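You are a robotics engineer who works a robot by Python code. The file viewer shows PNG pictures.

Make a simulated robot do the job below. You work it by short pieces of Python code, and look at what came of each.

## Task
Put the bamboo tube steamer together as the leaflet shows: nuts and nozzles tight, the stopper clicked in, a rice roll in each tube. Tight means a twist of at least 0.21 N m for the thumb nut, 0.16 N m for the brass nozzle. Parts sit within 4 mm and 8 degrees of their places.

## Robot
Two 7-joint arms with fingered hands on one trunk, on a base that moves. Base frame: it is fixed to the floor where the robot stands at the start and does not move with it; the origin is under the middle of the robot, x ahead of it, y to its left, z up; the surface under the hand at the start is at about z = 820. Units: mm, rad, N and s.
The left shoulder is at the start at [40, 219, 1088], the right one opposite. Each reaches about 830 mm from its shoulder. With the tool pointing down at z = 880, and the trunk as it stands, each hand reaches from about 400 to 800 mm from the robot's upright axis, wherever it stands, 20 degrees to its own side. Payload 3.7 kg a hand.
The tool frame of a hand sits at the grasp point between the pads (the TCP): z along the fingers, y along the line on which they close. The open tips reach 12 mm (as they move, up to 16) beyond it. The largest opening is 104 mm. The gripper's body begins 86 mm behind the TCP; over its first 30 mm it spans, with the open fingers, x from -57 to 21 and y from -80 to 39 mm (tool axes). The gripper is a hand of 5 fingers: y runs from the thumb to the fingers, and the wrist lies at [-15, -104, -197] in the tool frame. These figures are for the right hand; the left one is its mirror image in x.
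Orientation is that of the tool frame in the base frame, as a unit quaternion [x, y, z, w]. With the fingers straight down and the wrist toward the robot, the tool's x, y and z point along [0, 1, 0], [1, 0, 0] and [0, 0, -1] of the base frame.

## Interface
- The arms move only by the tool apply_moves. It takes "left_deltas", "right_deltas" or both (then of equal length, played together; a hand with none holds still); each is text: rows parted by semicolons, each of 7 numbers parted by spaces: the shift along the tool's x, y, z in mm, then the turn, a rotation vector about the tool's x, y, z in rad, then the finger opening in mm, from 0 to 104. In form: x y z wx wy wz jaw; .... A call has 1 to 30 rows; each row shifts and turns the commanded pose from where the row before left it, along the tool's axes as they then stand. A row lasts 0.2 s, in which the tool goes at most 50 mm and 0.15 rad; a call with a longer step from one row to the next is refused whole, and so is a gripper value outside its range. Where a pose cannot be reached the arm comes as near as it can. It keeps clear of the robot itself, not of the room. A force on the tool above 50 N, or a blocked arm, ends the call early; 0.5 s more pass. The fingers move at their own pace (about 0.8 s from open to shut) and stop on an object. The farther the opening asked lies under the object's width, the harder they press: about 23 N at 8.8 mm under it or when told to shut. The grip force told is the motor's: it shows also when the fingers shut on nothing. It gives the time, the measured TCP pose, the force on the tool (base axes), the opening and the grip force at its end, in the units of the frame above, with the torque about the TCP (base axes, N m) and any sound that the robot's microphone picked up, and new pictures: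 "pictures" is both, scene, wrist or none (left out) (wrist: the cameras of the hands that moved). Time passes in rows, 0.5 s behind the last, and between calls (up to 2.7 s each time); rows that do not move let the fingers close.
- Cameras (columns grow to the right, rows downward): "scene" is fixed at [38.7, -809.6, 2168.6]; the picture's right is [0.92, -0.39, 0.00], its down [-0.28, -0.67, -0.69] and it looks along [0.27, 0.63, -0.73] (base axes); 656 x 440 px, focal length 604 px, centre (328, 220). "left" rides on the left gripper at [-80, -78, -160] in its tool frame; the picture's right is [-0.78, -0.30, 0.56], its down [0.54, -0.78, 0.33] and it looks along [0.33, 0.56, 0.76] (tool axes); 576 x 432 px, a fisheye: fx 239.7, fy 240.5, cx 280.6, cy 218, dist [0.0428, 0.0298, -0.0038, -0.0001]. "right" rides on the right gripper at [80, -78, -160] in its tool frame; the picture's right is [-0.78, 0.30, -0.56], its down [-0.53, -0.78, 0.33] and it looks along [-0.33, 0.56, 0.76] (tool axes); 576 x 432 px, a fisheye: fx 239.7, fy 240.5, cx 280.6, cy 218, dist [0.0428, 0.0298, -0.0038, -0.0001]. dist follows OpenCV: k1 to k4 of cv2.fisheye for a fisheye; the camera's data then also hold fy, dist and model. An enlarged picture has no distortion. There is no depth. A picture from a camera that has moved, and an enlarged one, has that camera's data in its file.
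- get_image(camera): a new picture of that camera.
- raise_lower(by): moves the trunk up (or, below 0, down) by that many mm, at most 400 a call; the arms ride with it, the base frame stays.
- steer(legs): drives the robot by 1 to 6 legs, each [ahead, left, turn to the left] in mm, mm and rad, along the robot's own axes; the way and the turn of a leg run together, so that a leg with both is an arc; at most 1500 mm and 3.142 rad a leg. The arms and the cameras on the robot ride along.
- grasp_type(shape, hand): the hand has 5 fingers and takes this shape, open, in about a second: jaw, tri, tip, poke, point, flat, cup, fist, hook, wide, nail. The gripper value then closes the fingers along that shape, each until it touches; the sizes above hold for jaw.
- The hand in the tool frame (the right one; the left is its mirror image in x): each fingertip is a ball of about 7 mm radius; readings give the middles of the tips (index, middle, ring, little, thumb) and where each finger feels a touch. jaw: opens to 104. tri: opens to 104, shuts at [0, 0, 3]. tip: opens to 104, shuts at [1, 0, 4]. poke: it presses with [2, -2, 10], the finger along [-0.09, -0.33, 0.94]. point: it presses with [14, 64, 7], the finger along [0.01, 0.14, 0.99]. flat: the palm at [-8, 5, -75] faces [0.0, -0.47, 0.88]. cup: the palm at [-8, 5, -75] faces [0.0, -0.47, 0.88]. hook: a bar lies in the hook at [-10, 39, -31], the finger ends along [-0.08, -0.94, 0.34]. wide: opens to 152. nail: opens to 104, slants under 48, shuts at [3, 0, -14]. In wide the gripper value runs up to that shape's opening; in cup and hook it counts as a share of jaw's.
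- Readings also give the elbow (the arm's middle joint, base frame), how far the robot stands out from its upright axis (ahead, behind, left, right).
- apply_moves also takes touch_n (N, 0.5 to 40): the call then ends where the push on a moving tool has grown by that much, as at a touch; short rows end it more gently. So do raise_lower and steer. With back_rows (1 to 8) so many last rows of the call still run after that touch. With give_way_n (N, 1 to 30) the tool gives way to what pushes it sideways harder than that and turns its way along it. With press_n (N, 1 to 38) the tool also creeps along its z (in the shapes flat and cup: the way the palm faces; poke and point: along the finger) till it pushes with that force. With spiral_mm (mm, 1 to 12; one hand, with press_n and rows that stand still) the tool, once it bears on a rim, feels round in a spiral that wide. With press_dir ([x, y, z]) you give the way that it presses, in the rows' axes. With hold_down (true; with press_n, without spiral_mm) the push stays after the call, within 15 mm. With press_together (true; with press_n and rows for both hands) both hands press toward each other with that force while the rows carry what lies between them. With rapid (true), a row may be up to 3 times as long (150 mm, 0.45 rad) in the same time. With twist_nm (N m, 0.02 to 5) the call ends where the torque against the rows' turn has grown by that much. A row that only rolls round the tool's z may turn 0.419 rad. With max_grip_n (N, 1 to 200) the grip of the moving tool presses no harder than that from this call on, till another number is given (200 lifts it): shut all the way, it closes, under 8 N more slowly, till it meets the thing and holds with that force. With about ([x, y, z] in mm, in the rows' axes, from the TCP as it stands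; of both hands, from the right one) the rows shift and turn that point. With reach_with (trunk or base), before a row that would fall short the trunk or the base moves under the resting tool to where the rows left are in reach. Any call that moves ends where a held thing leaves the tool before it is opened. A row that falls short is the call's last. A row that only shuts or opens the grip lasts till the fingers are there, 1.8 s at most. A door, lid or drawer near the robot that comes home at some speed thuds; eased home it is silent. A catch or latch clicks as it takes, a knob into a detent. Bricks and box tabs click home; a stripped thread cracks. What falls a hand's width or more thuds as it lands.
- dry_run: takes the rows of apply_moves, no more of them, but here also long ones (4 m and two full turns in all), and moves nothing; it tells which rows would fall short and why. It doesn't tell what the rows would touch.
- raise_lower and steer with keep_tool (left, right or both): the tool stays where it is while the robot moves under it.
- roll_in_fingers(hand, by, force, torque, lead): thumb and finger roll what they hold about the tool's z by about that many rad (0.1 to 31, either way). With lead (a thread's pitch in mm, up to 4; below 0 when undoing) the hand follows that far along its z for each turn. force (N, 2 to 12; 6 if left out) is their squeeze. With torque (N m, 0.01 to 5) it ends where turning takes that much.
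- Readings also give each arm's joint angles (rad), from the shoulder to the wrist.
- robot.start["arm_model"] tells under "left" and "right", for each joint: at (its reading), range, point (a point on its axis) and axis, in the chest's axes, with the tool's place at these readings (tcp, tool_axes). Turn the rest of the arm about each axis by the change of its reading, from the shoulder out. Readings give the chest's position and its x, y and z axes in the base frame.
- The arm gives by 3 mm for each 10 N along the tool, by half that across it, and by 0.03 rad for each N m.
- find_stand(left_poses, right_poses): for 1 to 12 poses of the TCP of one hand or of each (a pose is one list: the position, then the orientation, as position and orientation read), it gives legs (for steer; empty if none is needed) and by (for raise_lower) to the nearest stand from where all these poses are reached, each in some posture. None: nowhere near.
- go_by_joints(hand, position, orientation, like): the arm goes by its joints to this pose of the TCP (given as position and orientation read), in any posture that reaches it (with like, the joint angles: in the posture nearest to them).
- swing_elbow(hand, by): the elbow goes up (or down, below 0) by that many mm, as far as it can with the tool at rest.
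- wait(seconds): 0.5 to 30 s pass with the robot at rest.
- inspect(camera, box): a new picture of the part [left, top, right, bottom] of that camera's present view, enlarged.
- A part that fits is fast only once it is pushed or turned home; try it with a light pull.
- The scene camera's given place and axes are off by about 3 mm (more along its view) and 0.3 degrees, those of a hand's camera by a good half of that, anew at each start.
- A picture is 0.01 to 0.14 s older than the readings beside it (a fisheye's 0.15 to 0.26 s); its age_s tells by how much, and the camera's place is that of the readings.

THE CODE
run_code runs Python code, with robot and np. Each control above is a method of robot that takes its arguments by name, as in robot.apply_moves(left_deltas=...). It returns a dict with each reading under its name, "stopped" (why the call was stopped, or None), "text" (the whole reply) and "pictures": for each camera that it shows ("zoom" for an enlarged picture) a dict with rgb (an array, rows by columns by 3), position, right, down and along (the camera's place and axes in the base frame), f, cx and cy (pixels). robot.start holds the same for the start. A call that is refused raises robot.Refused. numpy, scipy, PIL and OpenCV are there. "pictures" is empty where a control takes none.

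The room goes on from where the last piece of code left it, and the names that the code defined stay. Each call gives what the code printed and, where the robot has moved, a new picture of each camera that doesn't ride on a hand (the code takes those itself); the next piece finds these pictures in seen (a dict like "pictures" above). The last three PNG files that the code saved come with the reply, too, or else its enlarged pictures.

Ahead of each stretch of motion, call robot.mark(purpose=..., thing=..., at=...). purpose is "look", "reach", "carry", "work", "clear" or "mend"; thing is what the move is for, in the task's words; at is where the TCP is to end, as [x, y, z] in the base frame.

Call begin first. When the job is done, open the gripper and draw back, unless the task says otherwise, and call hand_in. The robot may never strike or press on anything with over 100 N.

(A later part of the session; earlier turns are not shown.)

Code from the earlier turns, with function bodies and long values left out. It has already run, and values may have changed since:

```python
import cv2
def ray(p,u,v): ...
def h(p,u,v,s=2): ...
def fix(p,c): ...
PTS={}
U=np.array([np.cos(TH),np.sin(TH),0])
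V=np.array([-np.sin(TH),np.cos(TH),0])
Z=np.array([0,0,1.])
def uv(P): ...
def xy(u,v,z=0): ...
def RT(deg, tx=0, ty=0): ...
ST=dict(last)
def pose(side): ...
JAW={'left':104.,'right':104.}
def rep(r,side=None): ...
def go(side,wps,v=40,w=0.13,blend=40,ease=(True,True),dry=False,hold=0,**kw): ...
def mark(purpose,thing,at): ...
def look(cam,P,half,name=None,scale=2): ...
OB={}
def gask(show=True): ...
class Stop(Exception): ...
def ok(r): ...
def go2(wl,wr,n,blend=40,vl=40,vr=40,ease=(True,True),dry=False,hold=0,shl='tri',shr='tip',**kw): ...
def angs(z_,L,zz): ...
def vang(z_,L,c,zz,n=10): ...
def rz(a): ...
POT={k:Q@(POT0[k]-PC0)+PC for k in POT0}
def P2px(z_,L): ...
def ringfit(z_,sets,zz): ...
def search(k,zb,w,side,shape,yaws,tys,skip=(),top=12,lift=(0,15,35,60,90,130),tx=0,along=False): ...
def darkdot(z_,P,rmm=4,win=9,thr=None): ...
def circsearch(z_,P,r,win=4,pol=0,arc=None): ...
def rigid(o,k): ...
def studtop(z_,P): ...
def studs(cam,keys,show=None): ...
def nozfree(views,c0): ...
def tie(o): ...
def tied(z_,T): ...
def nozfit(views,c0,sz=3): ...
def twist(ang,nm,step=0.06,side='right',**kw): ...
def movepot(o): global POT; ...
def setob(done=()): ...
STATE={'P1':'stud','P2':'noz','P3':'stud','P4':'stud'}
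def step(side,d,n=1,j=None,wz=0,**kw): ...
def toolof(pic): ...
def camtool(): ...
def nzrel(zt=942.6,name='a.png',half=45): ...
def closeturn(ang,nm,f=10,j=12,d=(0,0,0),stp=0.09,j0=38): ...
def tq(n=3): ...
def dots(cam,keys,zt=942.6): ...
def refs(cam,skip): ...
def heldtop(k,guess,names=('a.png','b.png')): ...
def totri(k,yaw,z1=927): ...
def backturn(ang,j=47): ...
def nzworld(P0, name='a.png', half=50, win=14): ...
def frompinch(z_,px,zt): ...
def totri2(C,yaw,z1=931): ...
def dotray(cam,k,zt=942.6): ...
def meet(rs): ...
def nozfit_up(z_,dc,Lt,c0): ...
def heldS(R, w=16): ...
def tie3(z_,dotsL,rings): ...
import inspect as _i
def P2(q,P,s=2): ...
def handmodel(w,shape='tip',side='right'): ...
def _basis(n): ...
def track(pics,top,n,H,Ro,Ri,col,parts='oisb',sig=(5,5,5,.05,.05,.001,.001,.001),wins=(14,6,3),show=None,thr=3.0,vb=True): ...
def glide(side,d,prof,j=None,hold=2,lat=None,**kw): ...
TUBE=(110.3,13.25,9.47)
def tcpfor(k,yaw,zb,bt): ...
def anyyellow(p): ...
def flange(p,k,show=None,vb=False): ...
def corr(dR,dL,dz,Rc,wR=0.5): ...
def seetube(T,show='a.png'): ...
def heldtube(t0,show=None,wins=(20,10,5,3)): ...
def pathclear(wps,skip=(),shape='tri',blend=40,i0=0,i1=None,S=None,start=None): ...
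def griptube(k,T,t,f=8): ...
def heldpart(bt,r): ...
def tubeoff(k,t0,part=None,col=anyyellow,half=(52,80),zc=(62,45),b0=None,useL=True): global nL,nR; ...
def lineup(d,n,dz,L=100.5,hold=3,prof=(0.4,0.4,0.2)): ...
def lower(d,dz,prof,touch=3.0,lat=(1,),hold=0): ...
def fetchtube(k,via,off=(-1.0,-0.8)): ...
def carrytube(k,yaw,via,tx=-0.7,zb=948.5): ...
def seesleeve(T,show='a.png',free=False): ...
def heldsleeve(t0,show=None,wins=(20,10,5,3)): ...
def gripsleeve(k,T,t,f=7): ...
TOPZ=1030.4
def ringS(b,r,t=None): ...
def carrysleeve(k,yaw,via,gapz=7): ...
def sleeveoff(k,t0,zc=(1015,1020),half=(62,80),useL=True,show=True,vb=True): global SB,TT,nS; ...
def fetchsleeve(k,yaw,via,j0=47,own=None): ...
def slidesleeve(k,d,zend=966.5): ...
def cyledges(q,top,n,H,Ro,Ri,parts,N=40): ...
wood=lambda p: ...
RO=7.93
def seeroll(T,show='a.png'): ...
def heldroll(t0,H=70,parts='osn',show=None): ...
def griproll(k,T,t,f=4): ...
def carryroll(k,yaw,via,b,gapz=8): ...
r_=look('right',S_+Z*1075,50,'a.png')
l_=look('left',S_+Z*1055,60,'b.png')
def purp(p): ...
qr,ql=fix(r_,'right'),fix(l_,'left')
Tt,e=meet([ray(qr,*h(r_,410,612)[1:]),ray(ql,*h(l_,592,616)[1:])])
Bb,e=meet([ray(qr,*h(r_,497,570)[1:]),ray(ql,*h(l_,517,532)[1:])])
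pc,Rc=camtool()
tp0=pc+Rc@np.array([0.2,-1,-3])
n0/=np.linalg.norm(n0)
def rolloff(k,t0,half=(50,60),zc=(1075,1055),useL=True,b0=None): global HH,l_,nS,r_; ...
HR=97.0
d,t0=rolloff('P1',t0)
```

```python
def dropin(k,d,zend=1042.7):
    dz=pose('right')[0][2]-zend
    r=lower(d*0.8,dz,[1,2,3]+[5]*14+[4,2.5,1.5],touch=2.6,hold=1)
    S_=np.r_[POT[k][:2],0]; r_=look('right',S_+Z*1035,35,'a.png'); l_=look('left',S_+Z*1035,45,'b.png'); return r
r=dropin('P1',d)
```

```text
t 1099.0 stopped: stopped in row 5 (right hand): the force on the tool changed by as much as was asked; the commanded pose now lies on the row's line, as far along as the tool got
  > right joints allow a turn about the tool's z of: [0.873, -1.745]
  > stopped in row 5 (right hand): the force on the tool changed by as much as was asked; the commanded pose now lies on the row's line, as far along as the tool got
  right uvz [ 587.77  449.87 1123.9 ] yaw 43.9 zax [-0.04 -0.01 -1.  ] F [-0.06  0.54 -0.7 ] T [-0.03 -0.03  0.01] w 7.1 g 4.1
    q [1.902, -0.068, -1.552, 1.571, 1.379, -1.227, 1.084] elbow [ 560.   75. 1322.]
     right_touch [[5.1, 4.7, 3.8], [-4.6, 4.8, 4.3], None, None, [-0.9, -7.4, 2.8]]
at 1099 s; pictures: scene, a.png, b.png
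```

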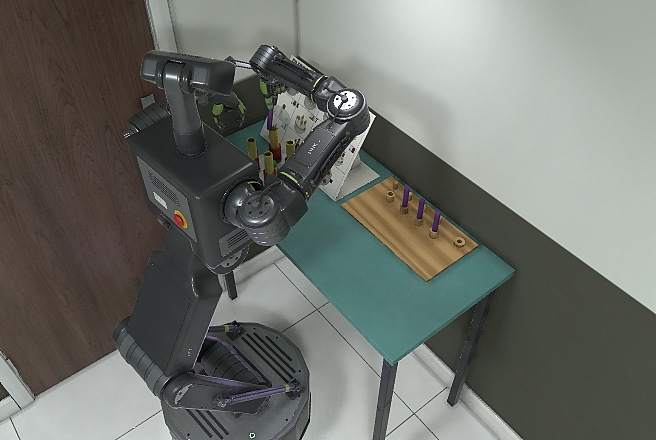

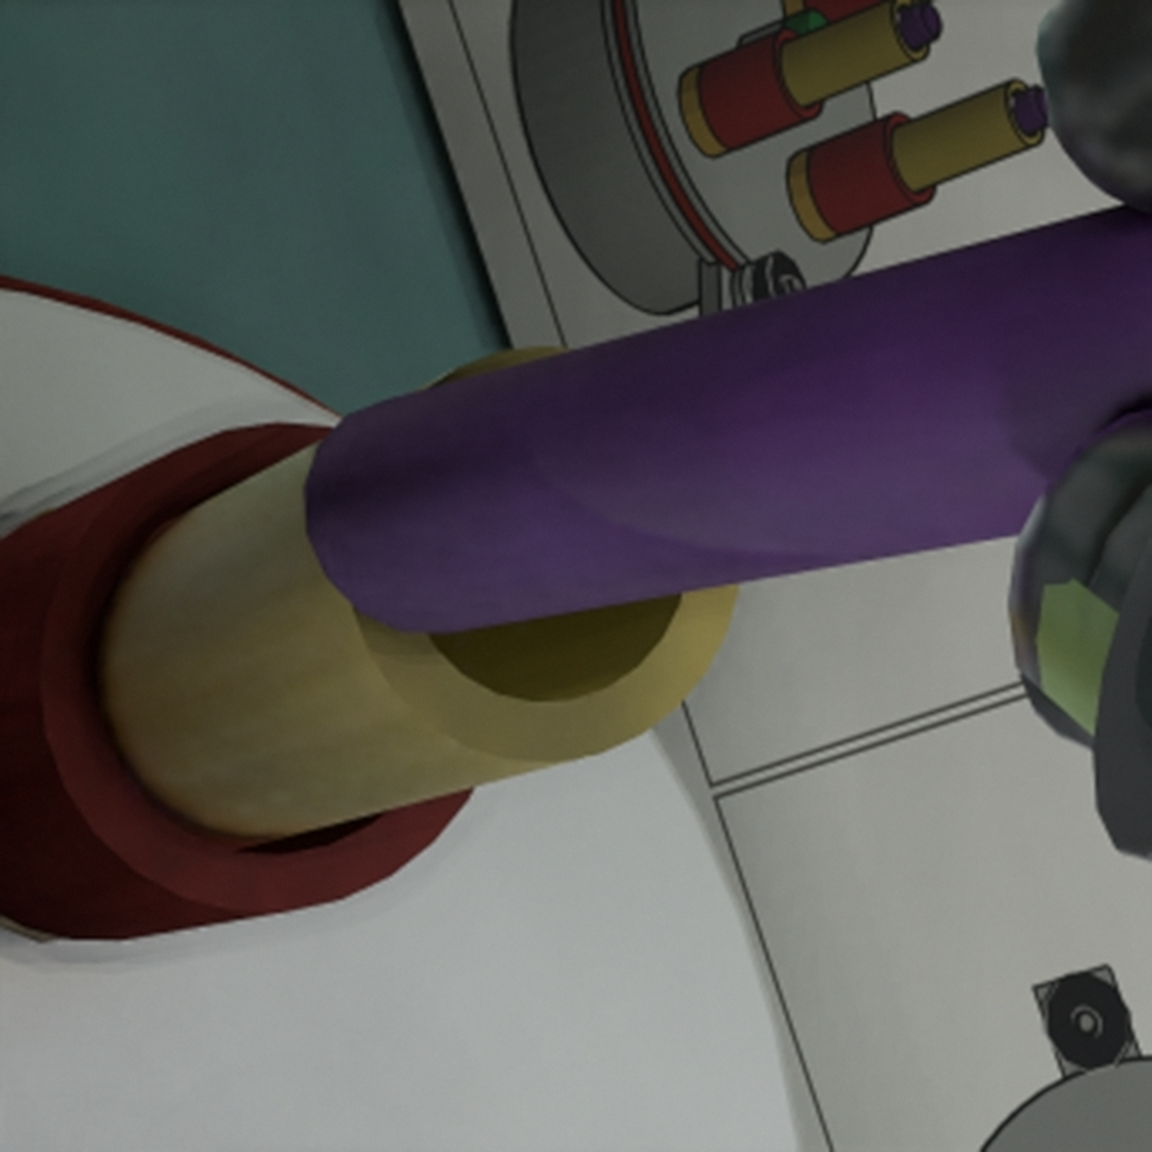

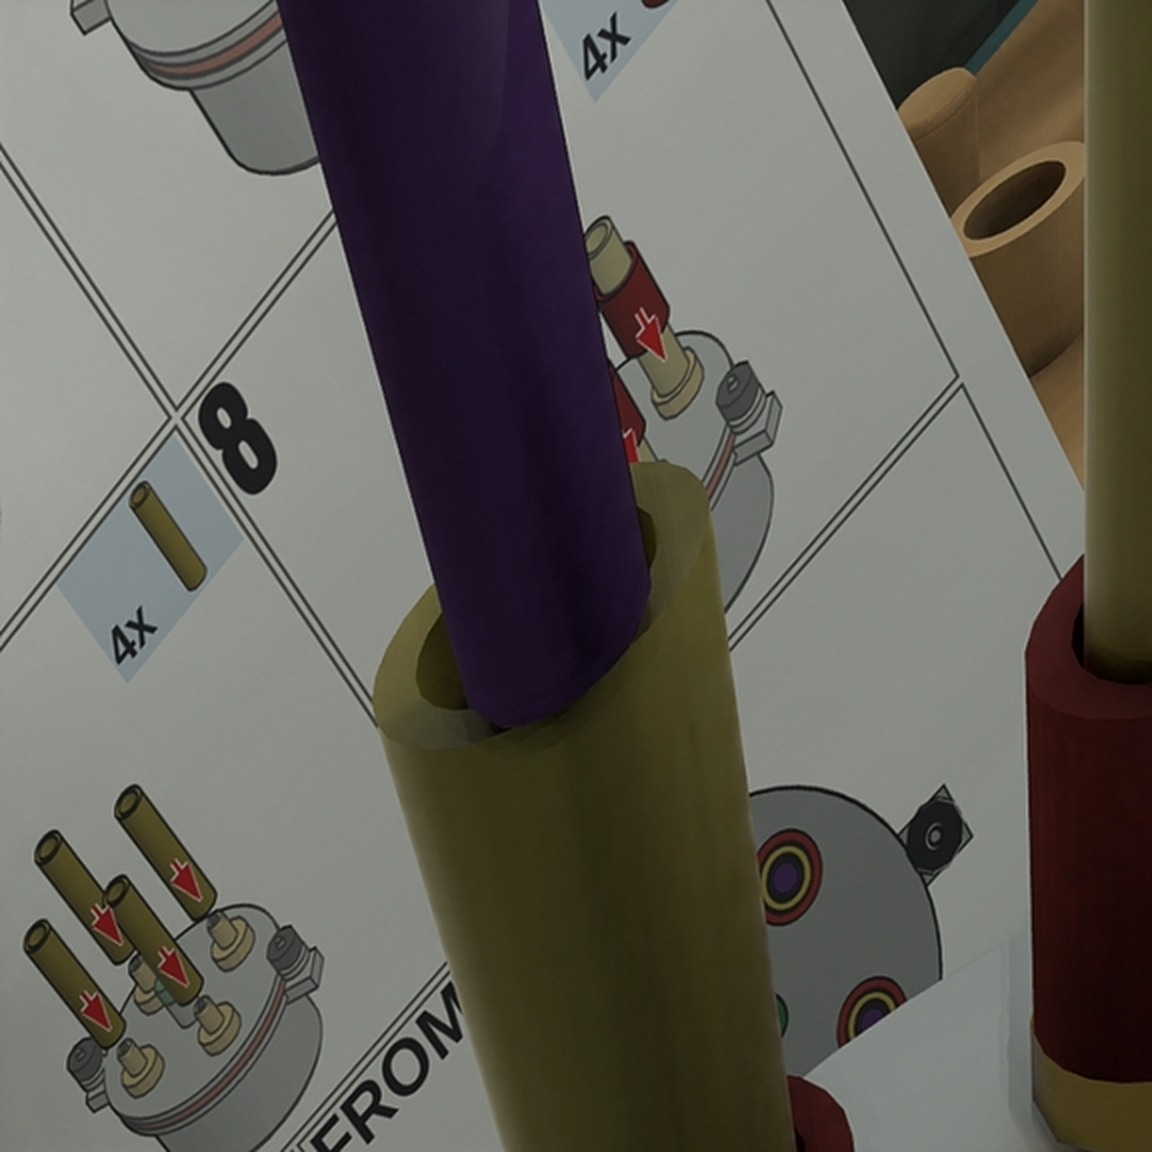

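```python
d,t0=rolloff('P1',t0); print(ST['right_fingertips'])
```

```text
track top [ 592.14  445.78 1126.78] bot [ 580.45  453.02 1030.79] n [ 0.12 -0.07  0.99] H,Ro,Ri [96.97  7.58  0.  ] inl 67/83 rms 0.13
  right only [-7.75  5.12  0.39] [ 6.9 -4.3]
  track top [ 584.31  450.15 1070.16] bot [ 579.9   452.88 1030.5 ] n [ 0.11 -0.07  0.99] H,Ro,Ri [40.    7.02  0.  ] inl 63/68 rms 0.10
  meet err 0.28 len 97.4
  => offset [-7.81  4.94 -0.03] lean [ 6.9 -4.2] tool top [-2.39 -0.21 -3.09]
[[8.5, 7.7, 4.0], [-9.3, 8.6, 4.3], [-25.0, -5.7, -63.1], [-36.4, -5.3, -67.5], [-0.9, -13.5, 2.4]]
at 1099 s; pictures: a.png, b.png
```

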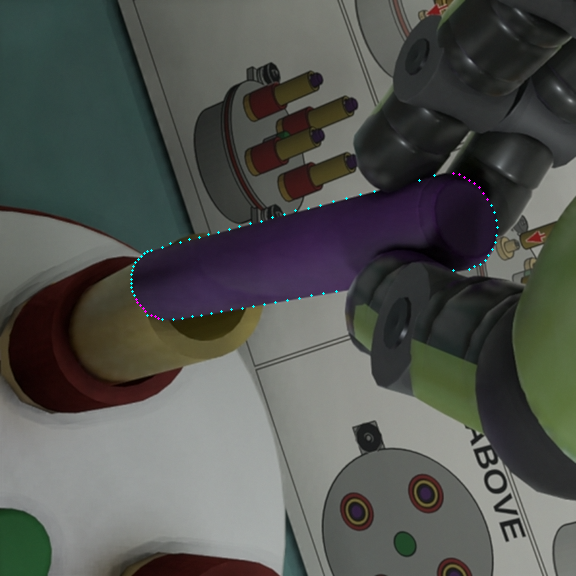

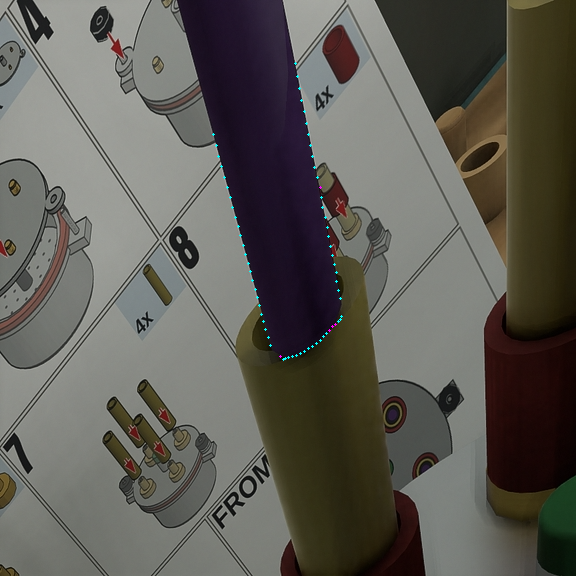

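```python
mark('mend','rice roll',np.r_[POT['P1'][:2],1043])
ok(lower(np.zeros(3),-4.5,[1,1],touch=None,hold=3))
d,t0=rolloff('P1',t0); print(ST['right_fingertips'])
```

```text
t 1100.2 stopped: None
  > right joints allow a turn about the tool's z of: [0.873, -1.745]
  right uvz [ 586.31  449.85 1128.  ] yaw 43.9 zax [-0.04 -0.01 -1.  ] F [-0.59 -0.25  0.1 ] T [0.   0.04 0.02] w 9.8 g 4.7
    q [1.908, -0.068, -1.543, 1.569, 1.386, -1.232, 1.08] elbow [ 559.   75. 1323.]
     right_mean force [-0.22, 0.04, -0.17]
     right_touch [[4.7, 3.8, 4.0], [-6.2, 3.8, 3.5], None, None, [-0.5, -8.6, 1.8]]
  track top [ 588.67  448.38 1130.15] bot [ 579.47  451.36 1033.63] n [ 0.1  -0.03  0.99] H,Ro,Ri [97.    7.59  0.  ] inl 76/85 rms 0.16
  right only [-8.73  3.46  3.23] [ 5.4 -1.8]
  track top [ 583.7   448.38 1073.75] bot [ 581.11  448.63 1033.83] n [ 0.07 -0.01  1.  ] H,Ro,Ri [40.    7.23  0.  ] inl 55/69 rms 0.06
  meet err 0.30 len 94.9
  => offset [-9.82  3.27  5.46] lean [ 6.2 -1.7] tool top [-1.7   0.02 -3.08]
[[8.1, 8.4, 4.0], [-8.8, 7.6, 2.8], [-25.0, -5.7, -63.1], [-36.4, -5.3, -67.5], [0.2, -14.1, 1.6]]
at 1100 s; pictures: scene, a.png, b.png
```

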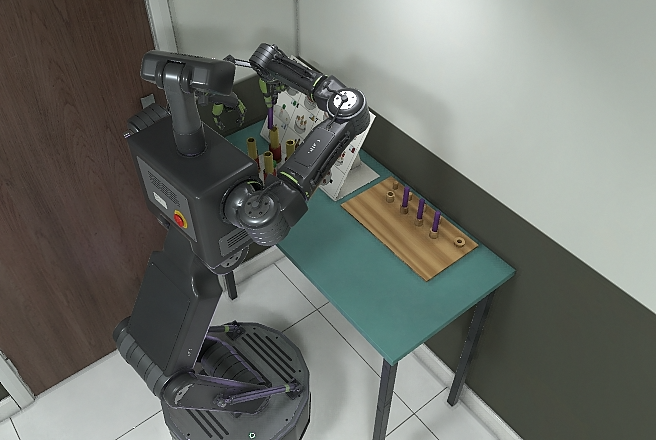

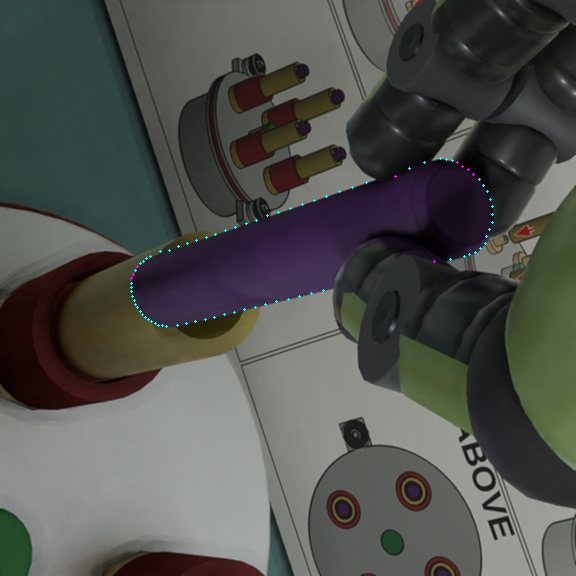

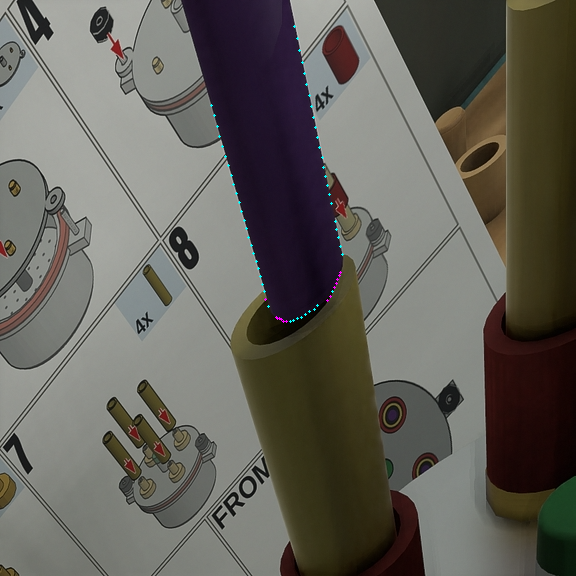

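```python
d[:2]=xy(-9.4,3.3,0)[:2]
lineup(d*0.95,0.85*nS+0.15*Z,0.8,L=93,prof=(0.15,0.25,0.27,0.22,0.11))
d,t0=rolloff('P1',t0); print(ST['right_fingertips'])
```

```text
t 1102.0 stopped: None
  > right joints allow a turn about the tool's z of: [0.873, -1.92]
  right uvz [ 586.25  449.25 1127.3 ] yaw 43.9 zax [ 0.06 -0.03 -1.  ] F [ 0.29 -0.08  0.1 ] T [ 0.    0.04 -0.01] w 6.9 g 4.3
    q [1.943, -0.087, -1.573, 1.611, 1.314, -1.251, 1.127] elbow [ 557.   79. 1331.]
     right_mean force [0.27, -0.2, 0.0]
     right_touch [[4.7, 4.8, 3.8], [-5.0, 4.5, 4.4], None, None, [-1.0, -7.4, 2.7]]
  track top [ 588.61  447.44 1130.62] bot [ 589.64  448.92 1033.62] n [-0.01 -0.01  1.  ] H,Ro,Ri [97.01  7.64  0.  ] inl 68/84 rms 0.10
  right only [1.44 1.02 3.22] [-0.6 -0.9]
  track top [ 588.64  447.51 1073.64] bot [ 590.9   446.69 1033.72] n [-0.06  0.02  1.  ] H,Ro,Ri [40.    7.22  0.  ] inl 55/72 rms 0.08
  meet err 0.27 len 95.2
  => offset [0.33 0.9  5.  ] lean [ 0.  -0.8] tool top [-1.86 -0.06 -3.08]
[[8.6, 9.2, 3.9], [-8.2, 8.9, 4.8], [-25.0, -5.7, -63.1], [-36.4, -5.3, -67.5], [-1.3, -13.6, 3.0]]
at 1102 s; pictures: scene, a.png, b.png
```

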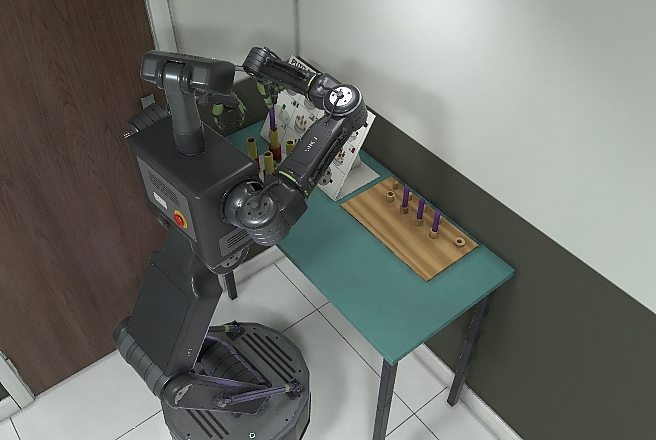

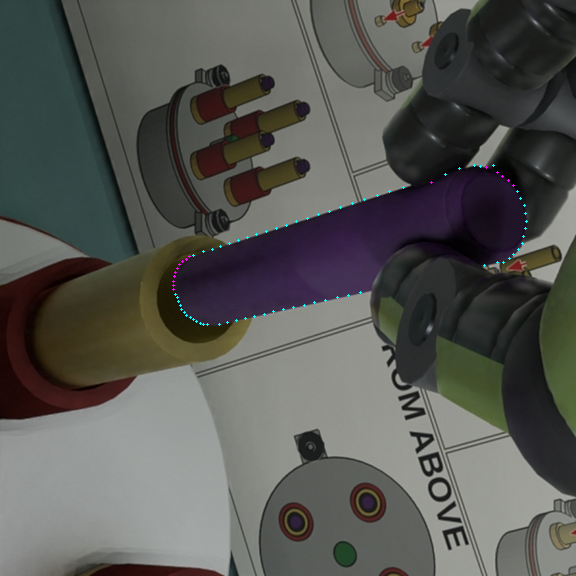

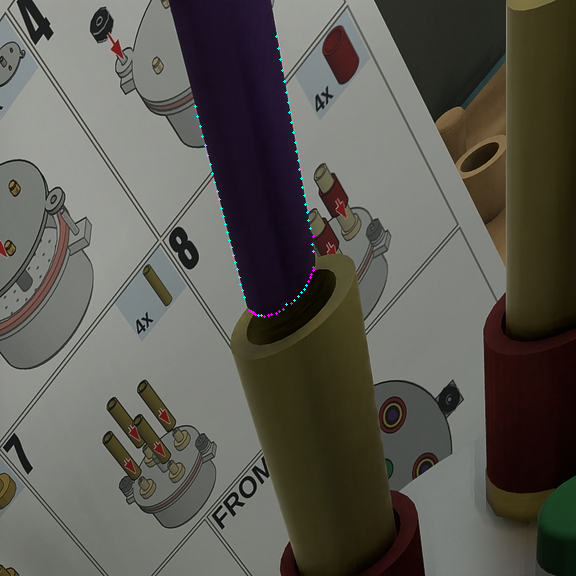

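```python
d[:2]=xy(0.6,0.9,0)[:2]
r=lower(d,9,[0.6,1,1,1,1,1.2,1.4,1.8],touch=2.2,lat=(0.6,0.4),hold=1)
S_=np.r_[POT['P1'][:2],0]; r_=look('right',S_+Z*1035,35,'a.png'); l_=look('left',S_+Z*1035,45,'b.png')
```

```text
t 1103.9 stopped: None
  > right joints allow a turn about the tool's z of: [0.873, -1.92]
  right uvz [ 586.5   447.52 1117.9 ] yaw 43.9 zax [ 0.06 -0.03 -1.  ] F [-0.05 -0.19 -0.4 ] T [-0.    0.02  0.  ] w 8.6 g 4.5
    q [1.929, -0.087, -1.587, 1.625, 1.293, -1.244, 1.145] elbow [ 557.   78. 1328.]
     right_touch [[4.7, 4.5, 3.7], [-4.9, 3.3, 3.5], None, None, [-1.1, -6.9, 1.9]]
at 1104 s; pictures: scene, a.png, b.png
```

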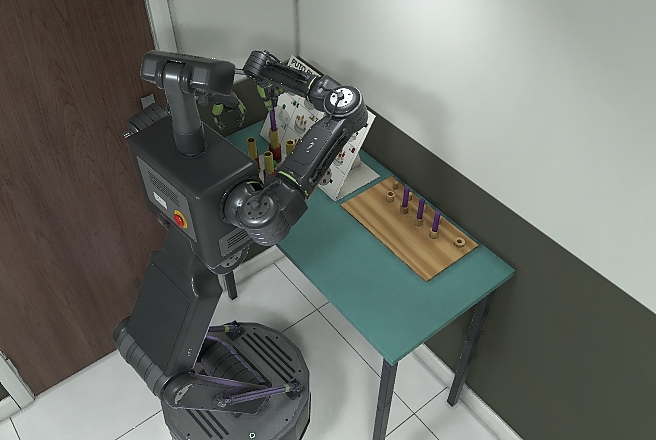

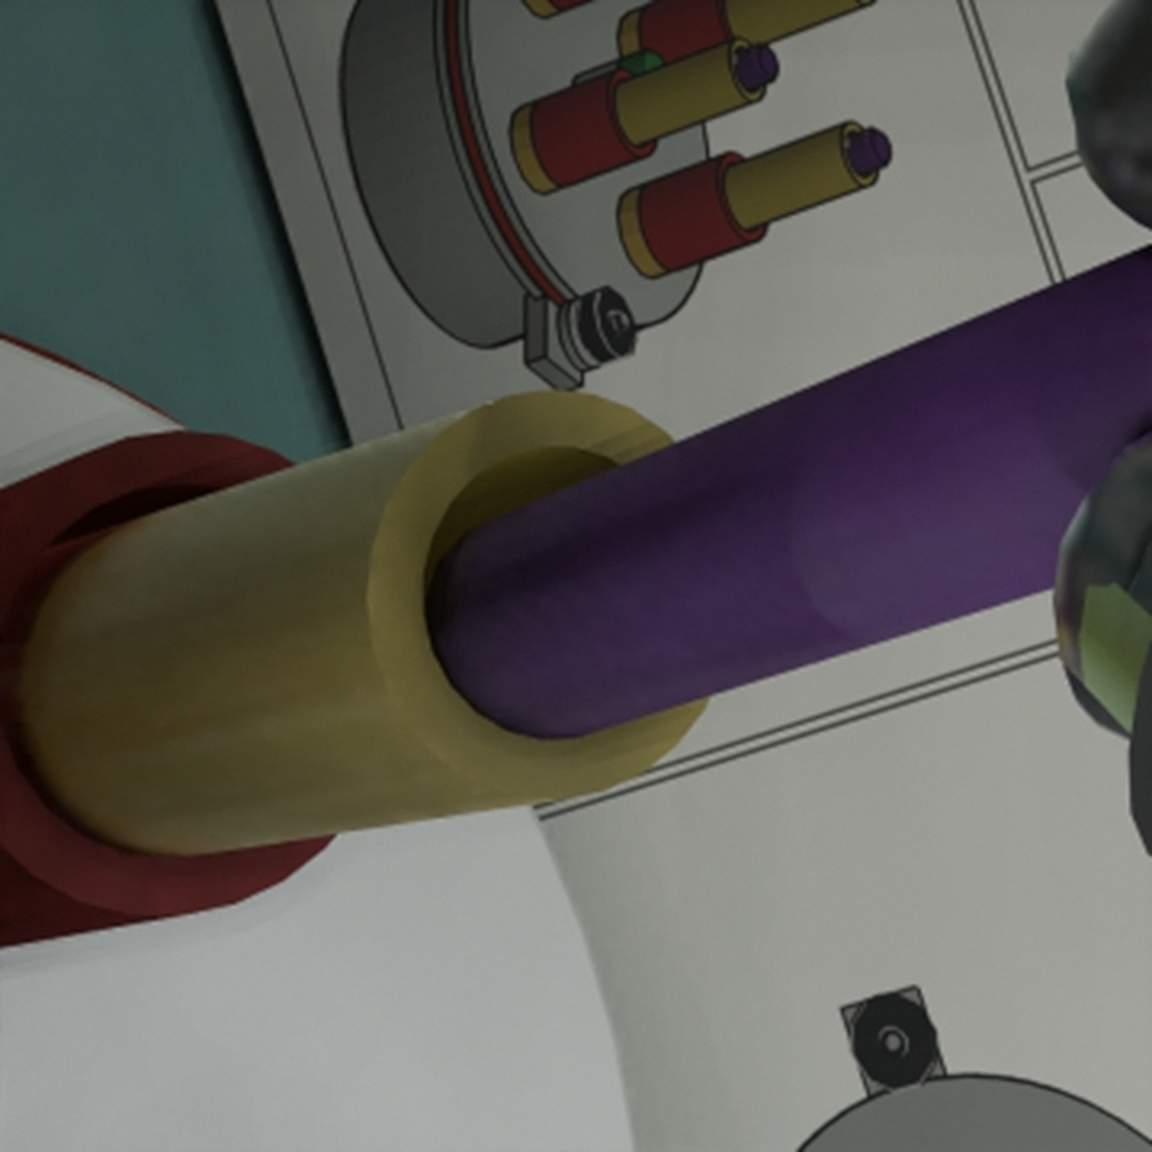

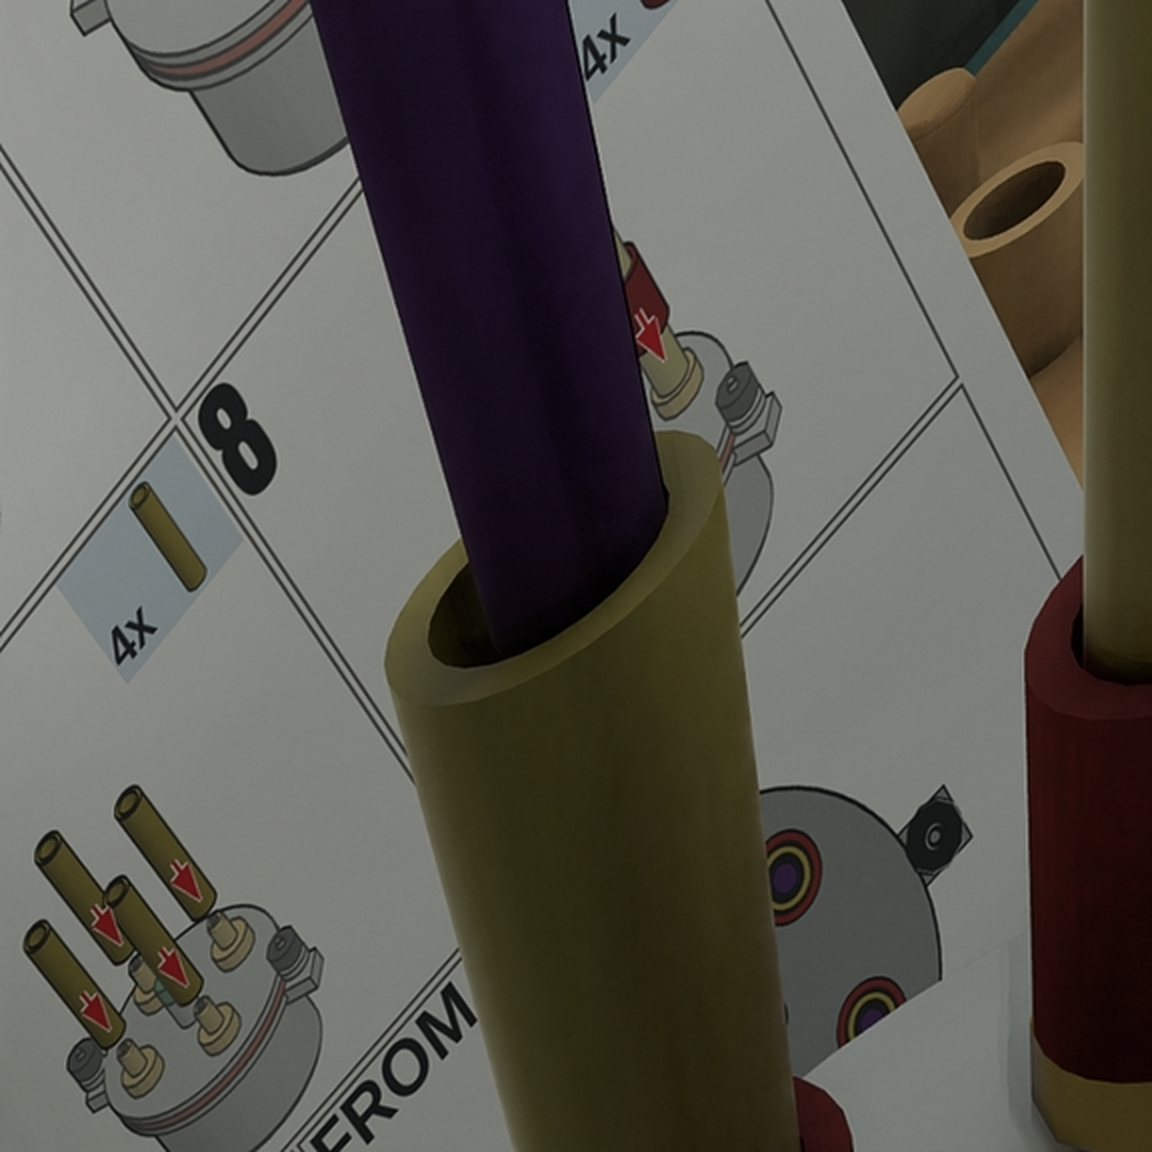

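```python
def dropin(k,d=np.zeros(3),zend=1043):
    dz=pose('right')[0][2]-zend
    r=lower(d,dz,[2,3.5]+[5]*12+[4,2.5,1.5],touch=2.6,hold=1,lat=[1]*14)
    S_=np.r_[POT[k][:2],0]; r_=look('right',S_+Z*1030,35,'a.png'); l_=look('left',S_+Z*1035,45,'b.png'); return r
r=dropin('P1')
```

```text
t 1107.7 stopped: None
  > right joints allow a turn about the tool's z of: [0.873, -1.92]
  right uvz [ 587.33  447.91 1044.3 ] yaw 43.9 zax [ 0.06 -0.03 -1.  ] F [ 0.84 -0.34  0.1 ] T [ 0.06 -0.03 -0.02] w 8.5 g 4.8
    q [1.728, -0.093, -1.627, 1.672, 1.075, -1.26, 1.204] elbow [ 575.   84. 1261.]
     right_touch [[5.7, 3.9, 3.8], [-5.2, 4.6, 4.6], None, None, [-0.2, -8.2, 3.1]]
at 1108 s; pictures: scene, a.png, b.png
```

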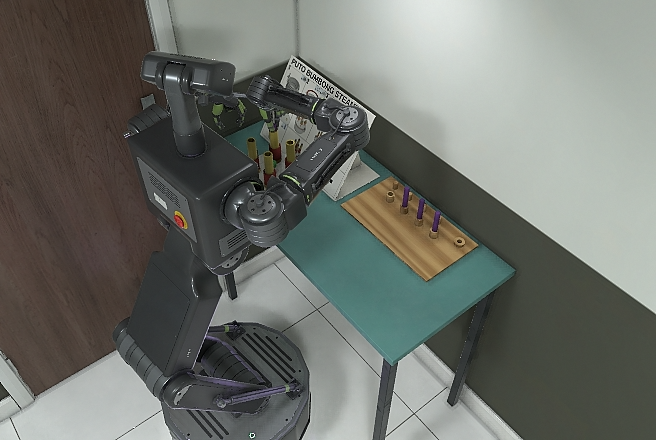

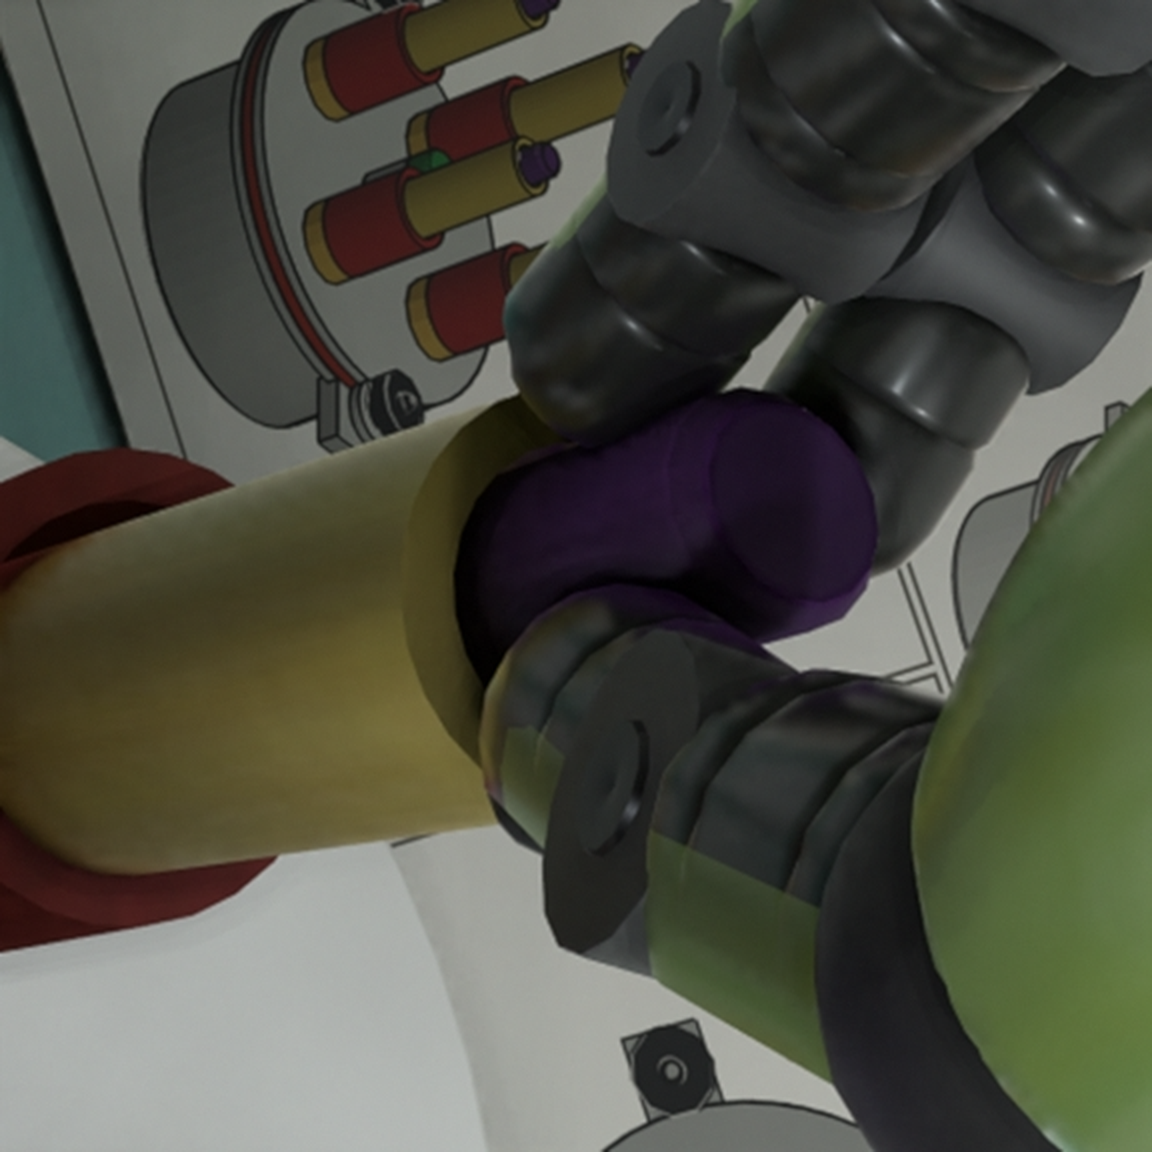

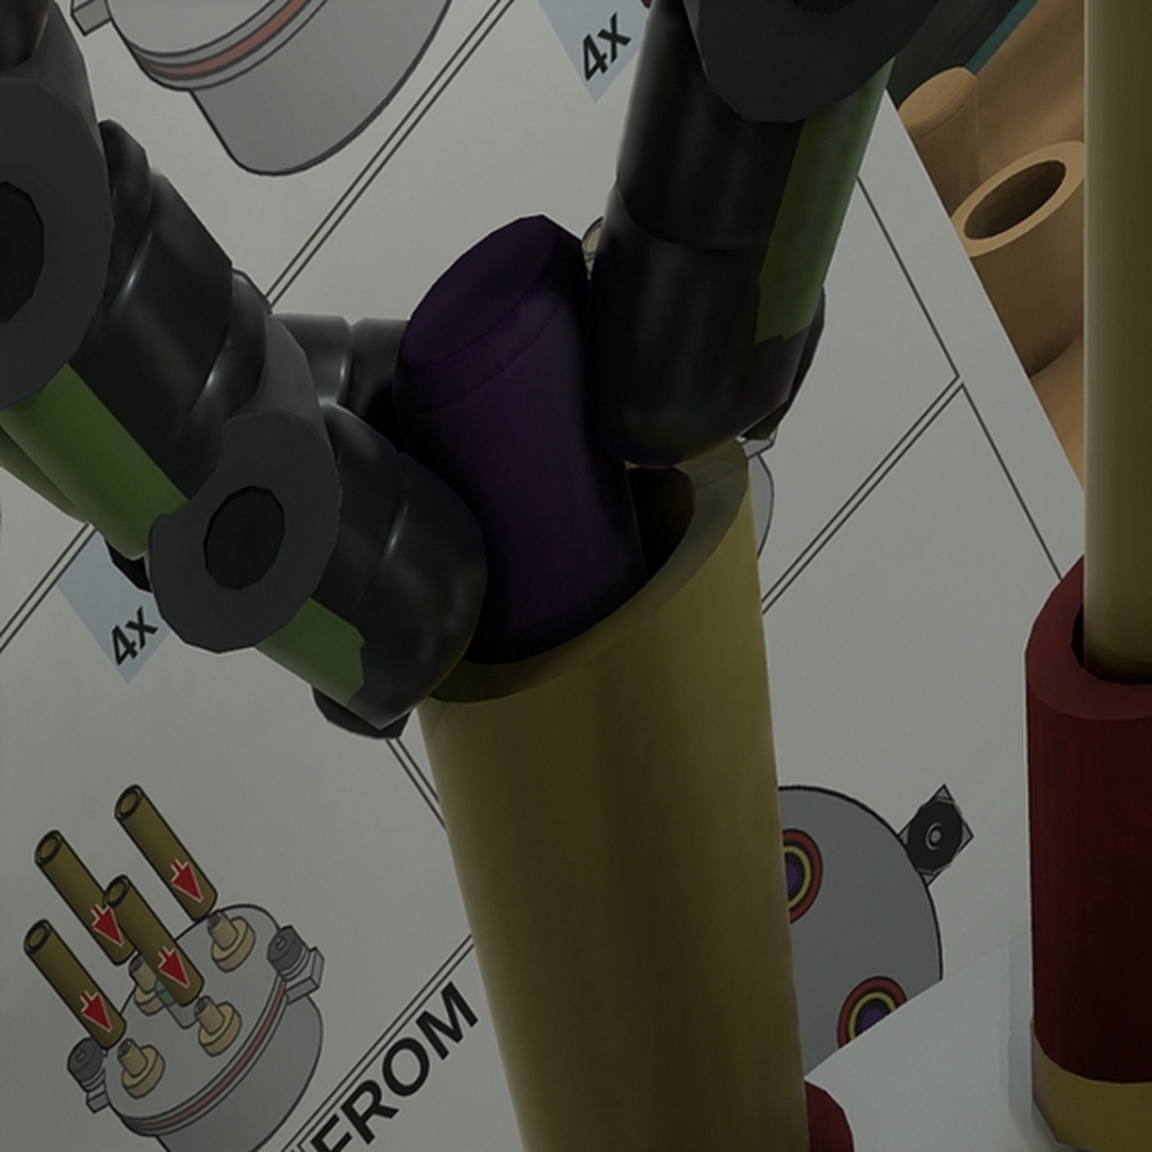

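```python
def fetchroll(k,yaw,via,own):
    T=np.r_[PTS[k][:2],0]; p,R=pose('right'); up=np.r_[p[:2],1080]
    mark('clear','rice roll',up); ok(step('right',(0,0,0),1,j=30))
    wps=[(up,R,30)]+via+[(T+Z*990-U*35+V*15,RT(yaw),30),(T+Z*966+U*0.5,RT(yaw),30),(T+Z*947+U*0.5,RT(yaw),30)]
    c=pathclear(wps,(),'tri',22,i0=2); assert c>3
    mark('reach','rice roll',T+Z*922)
    r=ok(go('right',wps,v=[14]+[38]*(len(via)+1)+[24,9],w=0.14,blend=22,hold=3))
    return T
def seeroll(T,show='a.png'):
    pc,Rc=camtool(); r_=look('right',T+Z*903,42)
    tp,nn,hr=track([r_],np.r_[T[:2],927.0],Z,70,7.7,None,'purple',parts='osn',sig=(5,5,0.5,.02,.02,.001,.5,.001),wins=(22,12,6,3),show=show); t=Rc.T@(tp-pc)
    print('tool',t,'camTCP',uv(pc)); return t
STATE['P1']='roll'; setob()
T=fetchroll('R2',30,[(xy(660,280,1075),RT(37),30)],'P1')
t=seeroll(T); l_=look('left',np.r_[POT['NK'][:2],985],100,'b.png')
```

```text
t 1108.9 stopped: None
  > right joints allow a turn about the tool's z of: [0.873, -1.92]
  right uvz [ 587.33  447.91 1044.5 ] yaw 43.9 zax [ 0.06 -0.03 -1.  ] F [-0.65  0.28  0.6 ] T [-0.01 -0.02  0.  ] w 30.9 g 0.0
    q [1.73, -0.093, -1.627, 1.672, 1.077, -1.26, 1.204] elbow [ 575.   84. 1261.]
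     right_mean force [-0.09, 0.11, -0.18]
  path clear 12.9 R2 at [809.  87. 947.]
t 1114.1 stopped: None
  > right joints allow a turn about the tool's z of: [2.618, -1.571]
  right uvz [807.75  86.4  946.8 ] yaw 30.0 zax [-0. -0. -1.] F [0.13 0.48 0.2 ] T [-0.02 -0.01  0.  ] w 31.0 g 0.0
    q [1.47, 0.806, -1.656, 1.571, 1.211, -0.824, 0.489] elbow [ 524. -188. 1192.]
     right_mean force [0.1, 0.17, 0.11]
  track top [808.7   86.89 927.01] bot [808.44  87.19 857.01] n [ 0. -0.  1.] H,Ro,Ri [70.   7.9  0. ] inl 66/69 rms 0.04
tool [-0.59  1.72 19.58] camTCP [807.02  86.54 946.6 ]
at 1114 s; pictures: scene, a.png, b.png
```

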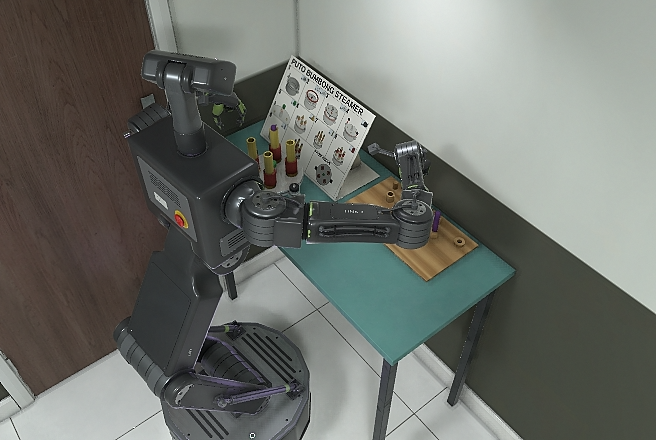

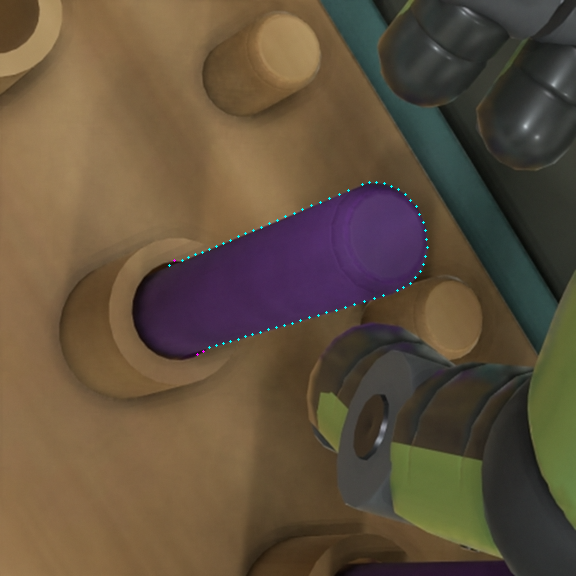

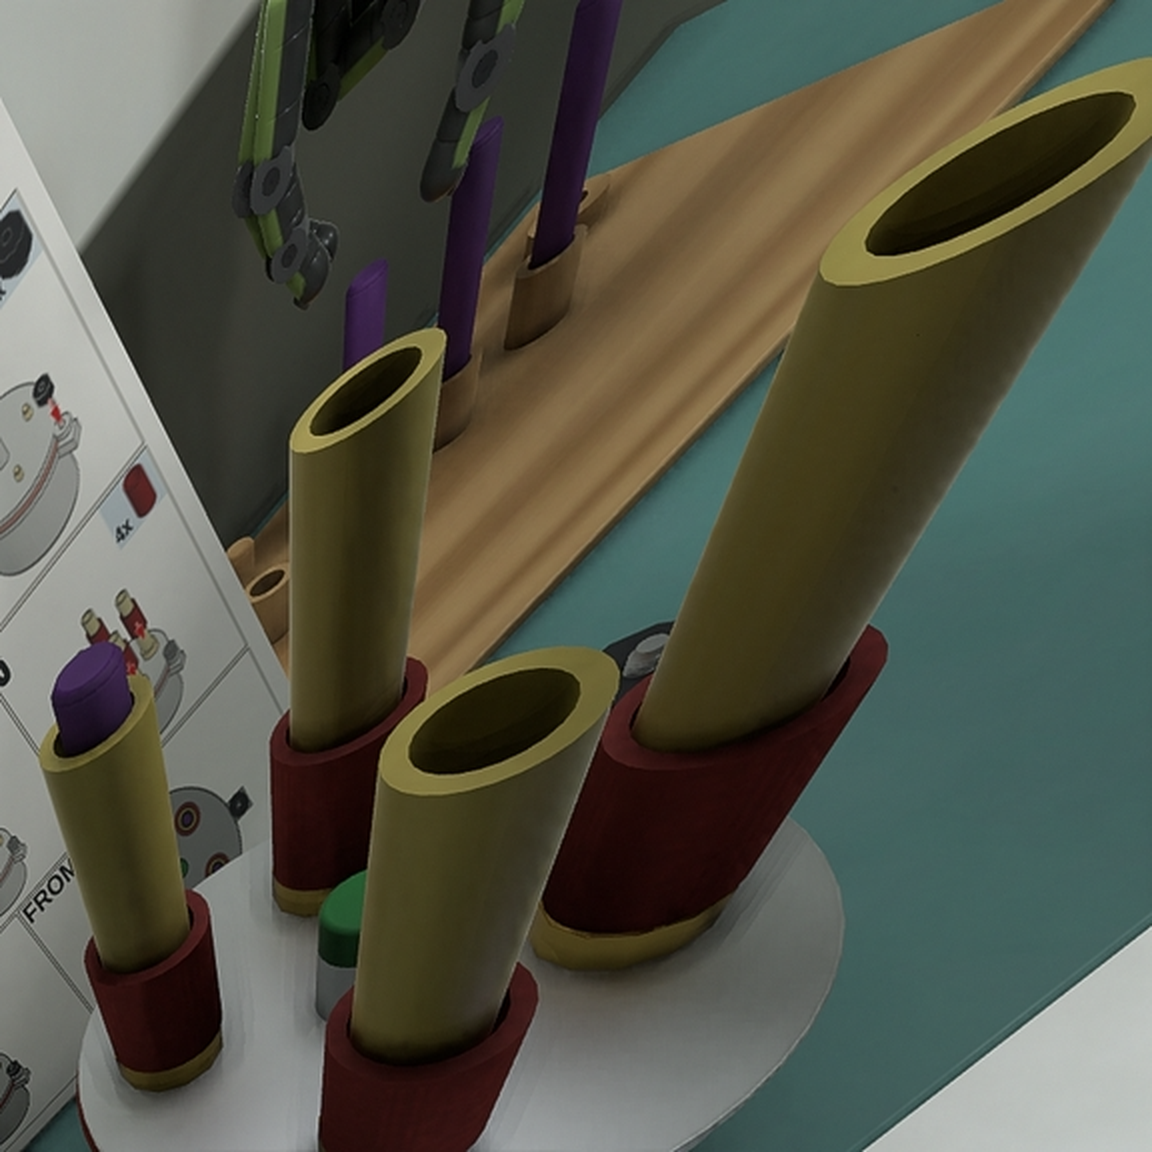

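```python
def heldroll(t0,show=None):
    pc,Rc=camtool(); r_=look('right',pc+Rc@np.array([0,0,28]),45)
    tp,nn,hr=track([r_],pc+Rc@np.array(t0),-Rc[:,2],70,7.6,None,purp,parts='osn',sig=(3,3,.3,.05,.05,.001,.4,.001),wins=(22,12,6,3),show=show)
    t0=Rc.T@(tp-pc); bt=Rc.T@(tp-nn*98-pc); print('tool top',t0,'bottom',bt); return t0,bt
def griproll(k,T,t,f=6.5,j=5.5):
    ok(glide('right',(t[0],t[1]-0.3,t[2]+4.3),[5,8,7,3],lat=[2,1],hold=2))
    t=seeroll(T,None)
    assert abs(t[0])<2.5 and abs(t[1]-0.3)<3 and -7<t[2]<-2,t
    r=robot.apply_moves(right_deltas='0 0 0 0 0 0 %g;0 0 0 0 0 0 %g'%(j,j),max_grip_n=f); JAW['right']=j; rep(r,'right'); print(r['right_fingertips'],r.get('sound'))
    OB.pop(k,None); return heldroll([0,-0.5,t[2]],show='a.png')
t0,bt=griproll('R2',T,t)
```

```text
t 1115.4 stopped: None
  > right joints allow a turn about the tool's z of: [2.443, -1.571]
  right uvz [808.62  86.57 923.3 ] yaw 29.9 zax [-0.01 -0.   -1.  ] F [0.3  0.33 0.7 ] T [-0.01  0.01 -0.01] w 31.0 g 0.0
    q [1.422, 0.794, -1.662, 1.543, 1.178, -0.782, 0.494] elbow [ 524. -183. 1185.]
     right_mean force [0.03, -0.33, 0.16]
  track top [809.43  86.67 927.02] bot [809.37  86.73 857.02] n [ 0. -0.  1.] H,Ro,Ri [70.    7.88  0.  ] inl 66/69 rms 0.04
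tool [ 0.07 -0.26 -4.37] camTCP [809.68  86.73 922.65]
t 1116.7 stopped: None
  > right joints allow a turn about the tool's z of: [2.443, -1.571]
  right uvz [808.53  86.6  923.3 ] yaw 29.9 zax [-0.01 -0.   -1.  ] F [-0.1   0.75 -0.5 ] T [ 0.01  0.03 -0.01] w 8.9 g 6.8
    q [1.422, 0.794, -1.662, 1.545, 1.178, -0.782, 0.494] elbow [ 524. -183. 1185.]
     right_mean force [0.08, 0.23, 0.19]
     right_touch [[5.1, 6.0, 3.1], [-4.2, 5.9, 4.0], None, None, [-1.2, -5.8, 3.4]]
[[8.9, 9.9, 4.1], [-9.4, 10.3, 4.3], [-25.0, -6.2, -61.8], [-36.1, -6.7, -65.5], [0.7, -12.0, 3.1]] None
  track top [809.87  87.07 927.03] bot [809.32  86.63 857.03] n [0.01 0.01 1.  ] H,Ro,Ri [70.    7.65  0.  ] inl 48/56 rms 0.12
tool top [ 0.06  0.31 -4.38] bottom [-0.08 -0.1  93.62]
at 1117 s; pictures: scene, a.png
```

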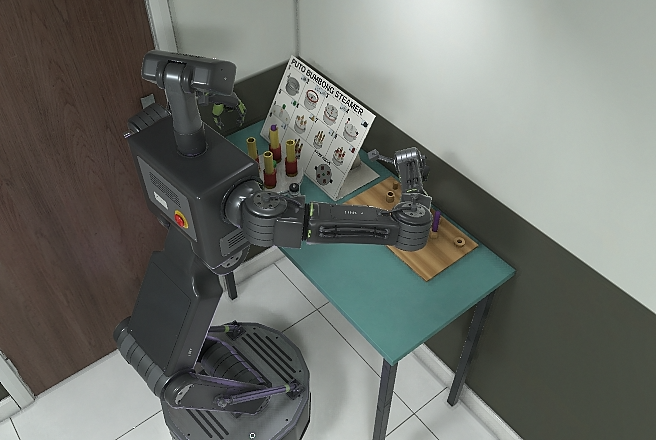

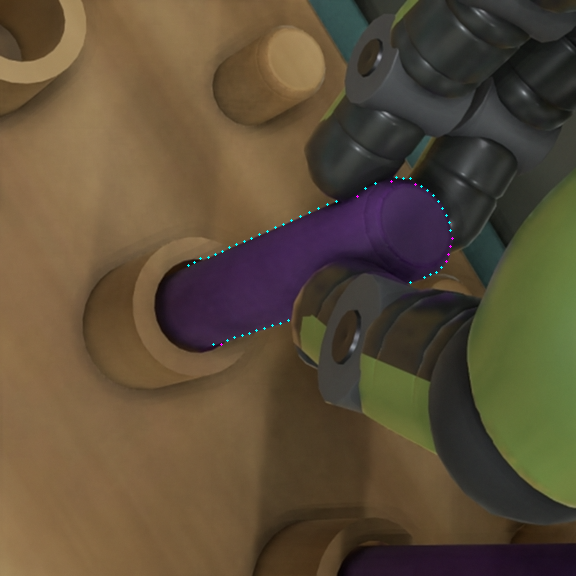

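```python
carryroll('P4',50,[(xy(620,270,1140),RT(40)),(xy(545,370,1154),RT(47))],(0,0,94.3),gapz=7)
```

```text
path clear 40.3 R3 at [809.  87. 927.]
  path clear 16.8 cupR2 at [807.  87. 965.]
  gap 87.75656945327721
t 1122.9 stopped: None
  > right joints allow a turn about the tool's z of: [0.873, -2.094]
  right uvz [ 505.3   444.58 1129.7 ] yaw 50.0 zax [ 0.01  0.   -1.  ] F [-0.28 -0.65  0.1 ] T [-0.04  0.   -0.02] w 9.6 g 4.8
    q [1.991, -0.084, -1.524, 1.81, 1.361, -1.232, 1.255] elbow [ 549.   80. 1346.]
     right_mean force [0.26, 0.27, -0.34]
     right_touch [[4.7, 6.0, 3.5], [-6.5, 6.4, 2.9], None, None, [-1.3, -6.3, 3.3]]
at 1123 s; pictures: scene
```

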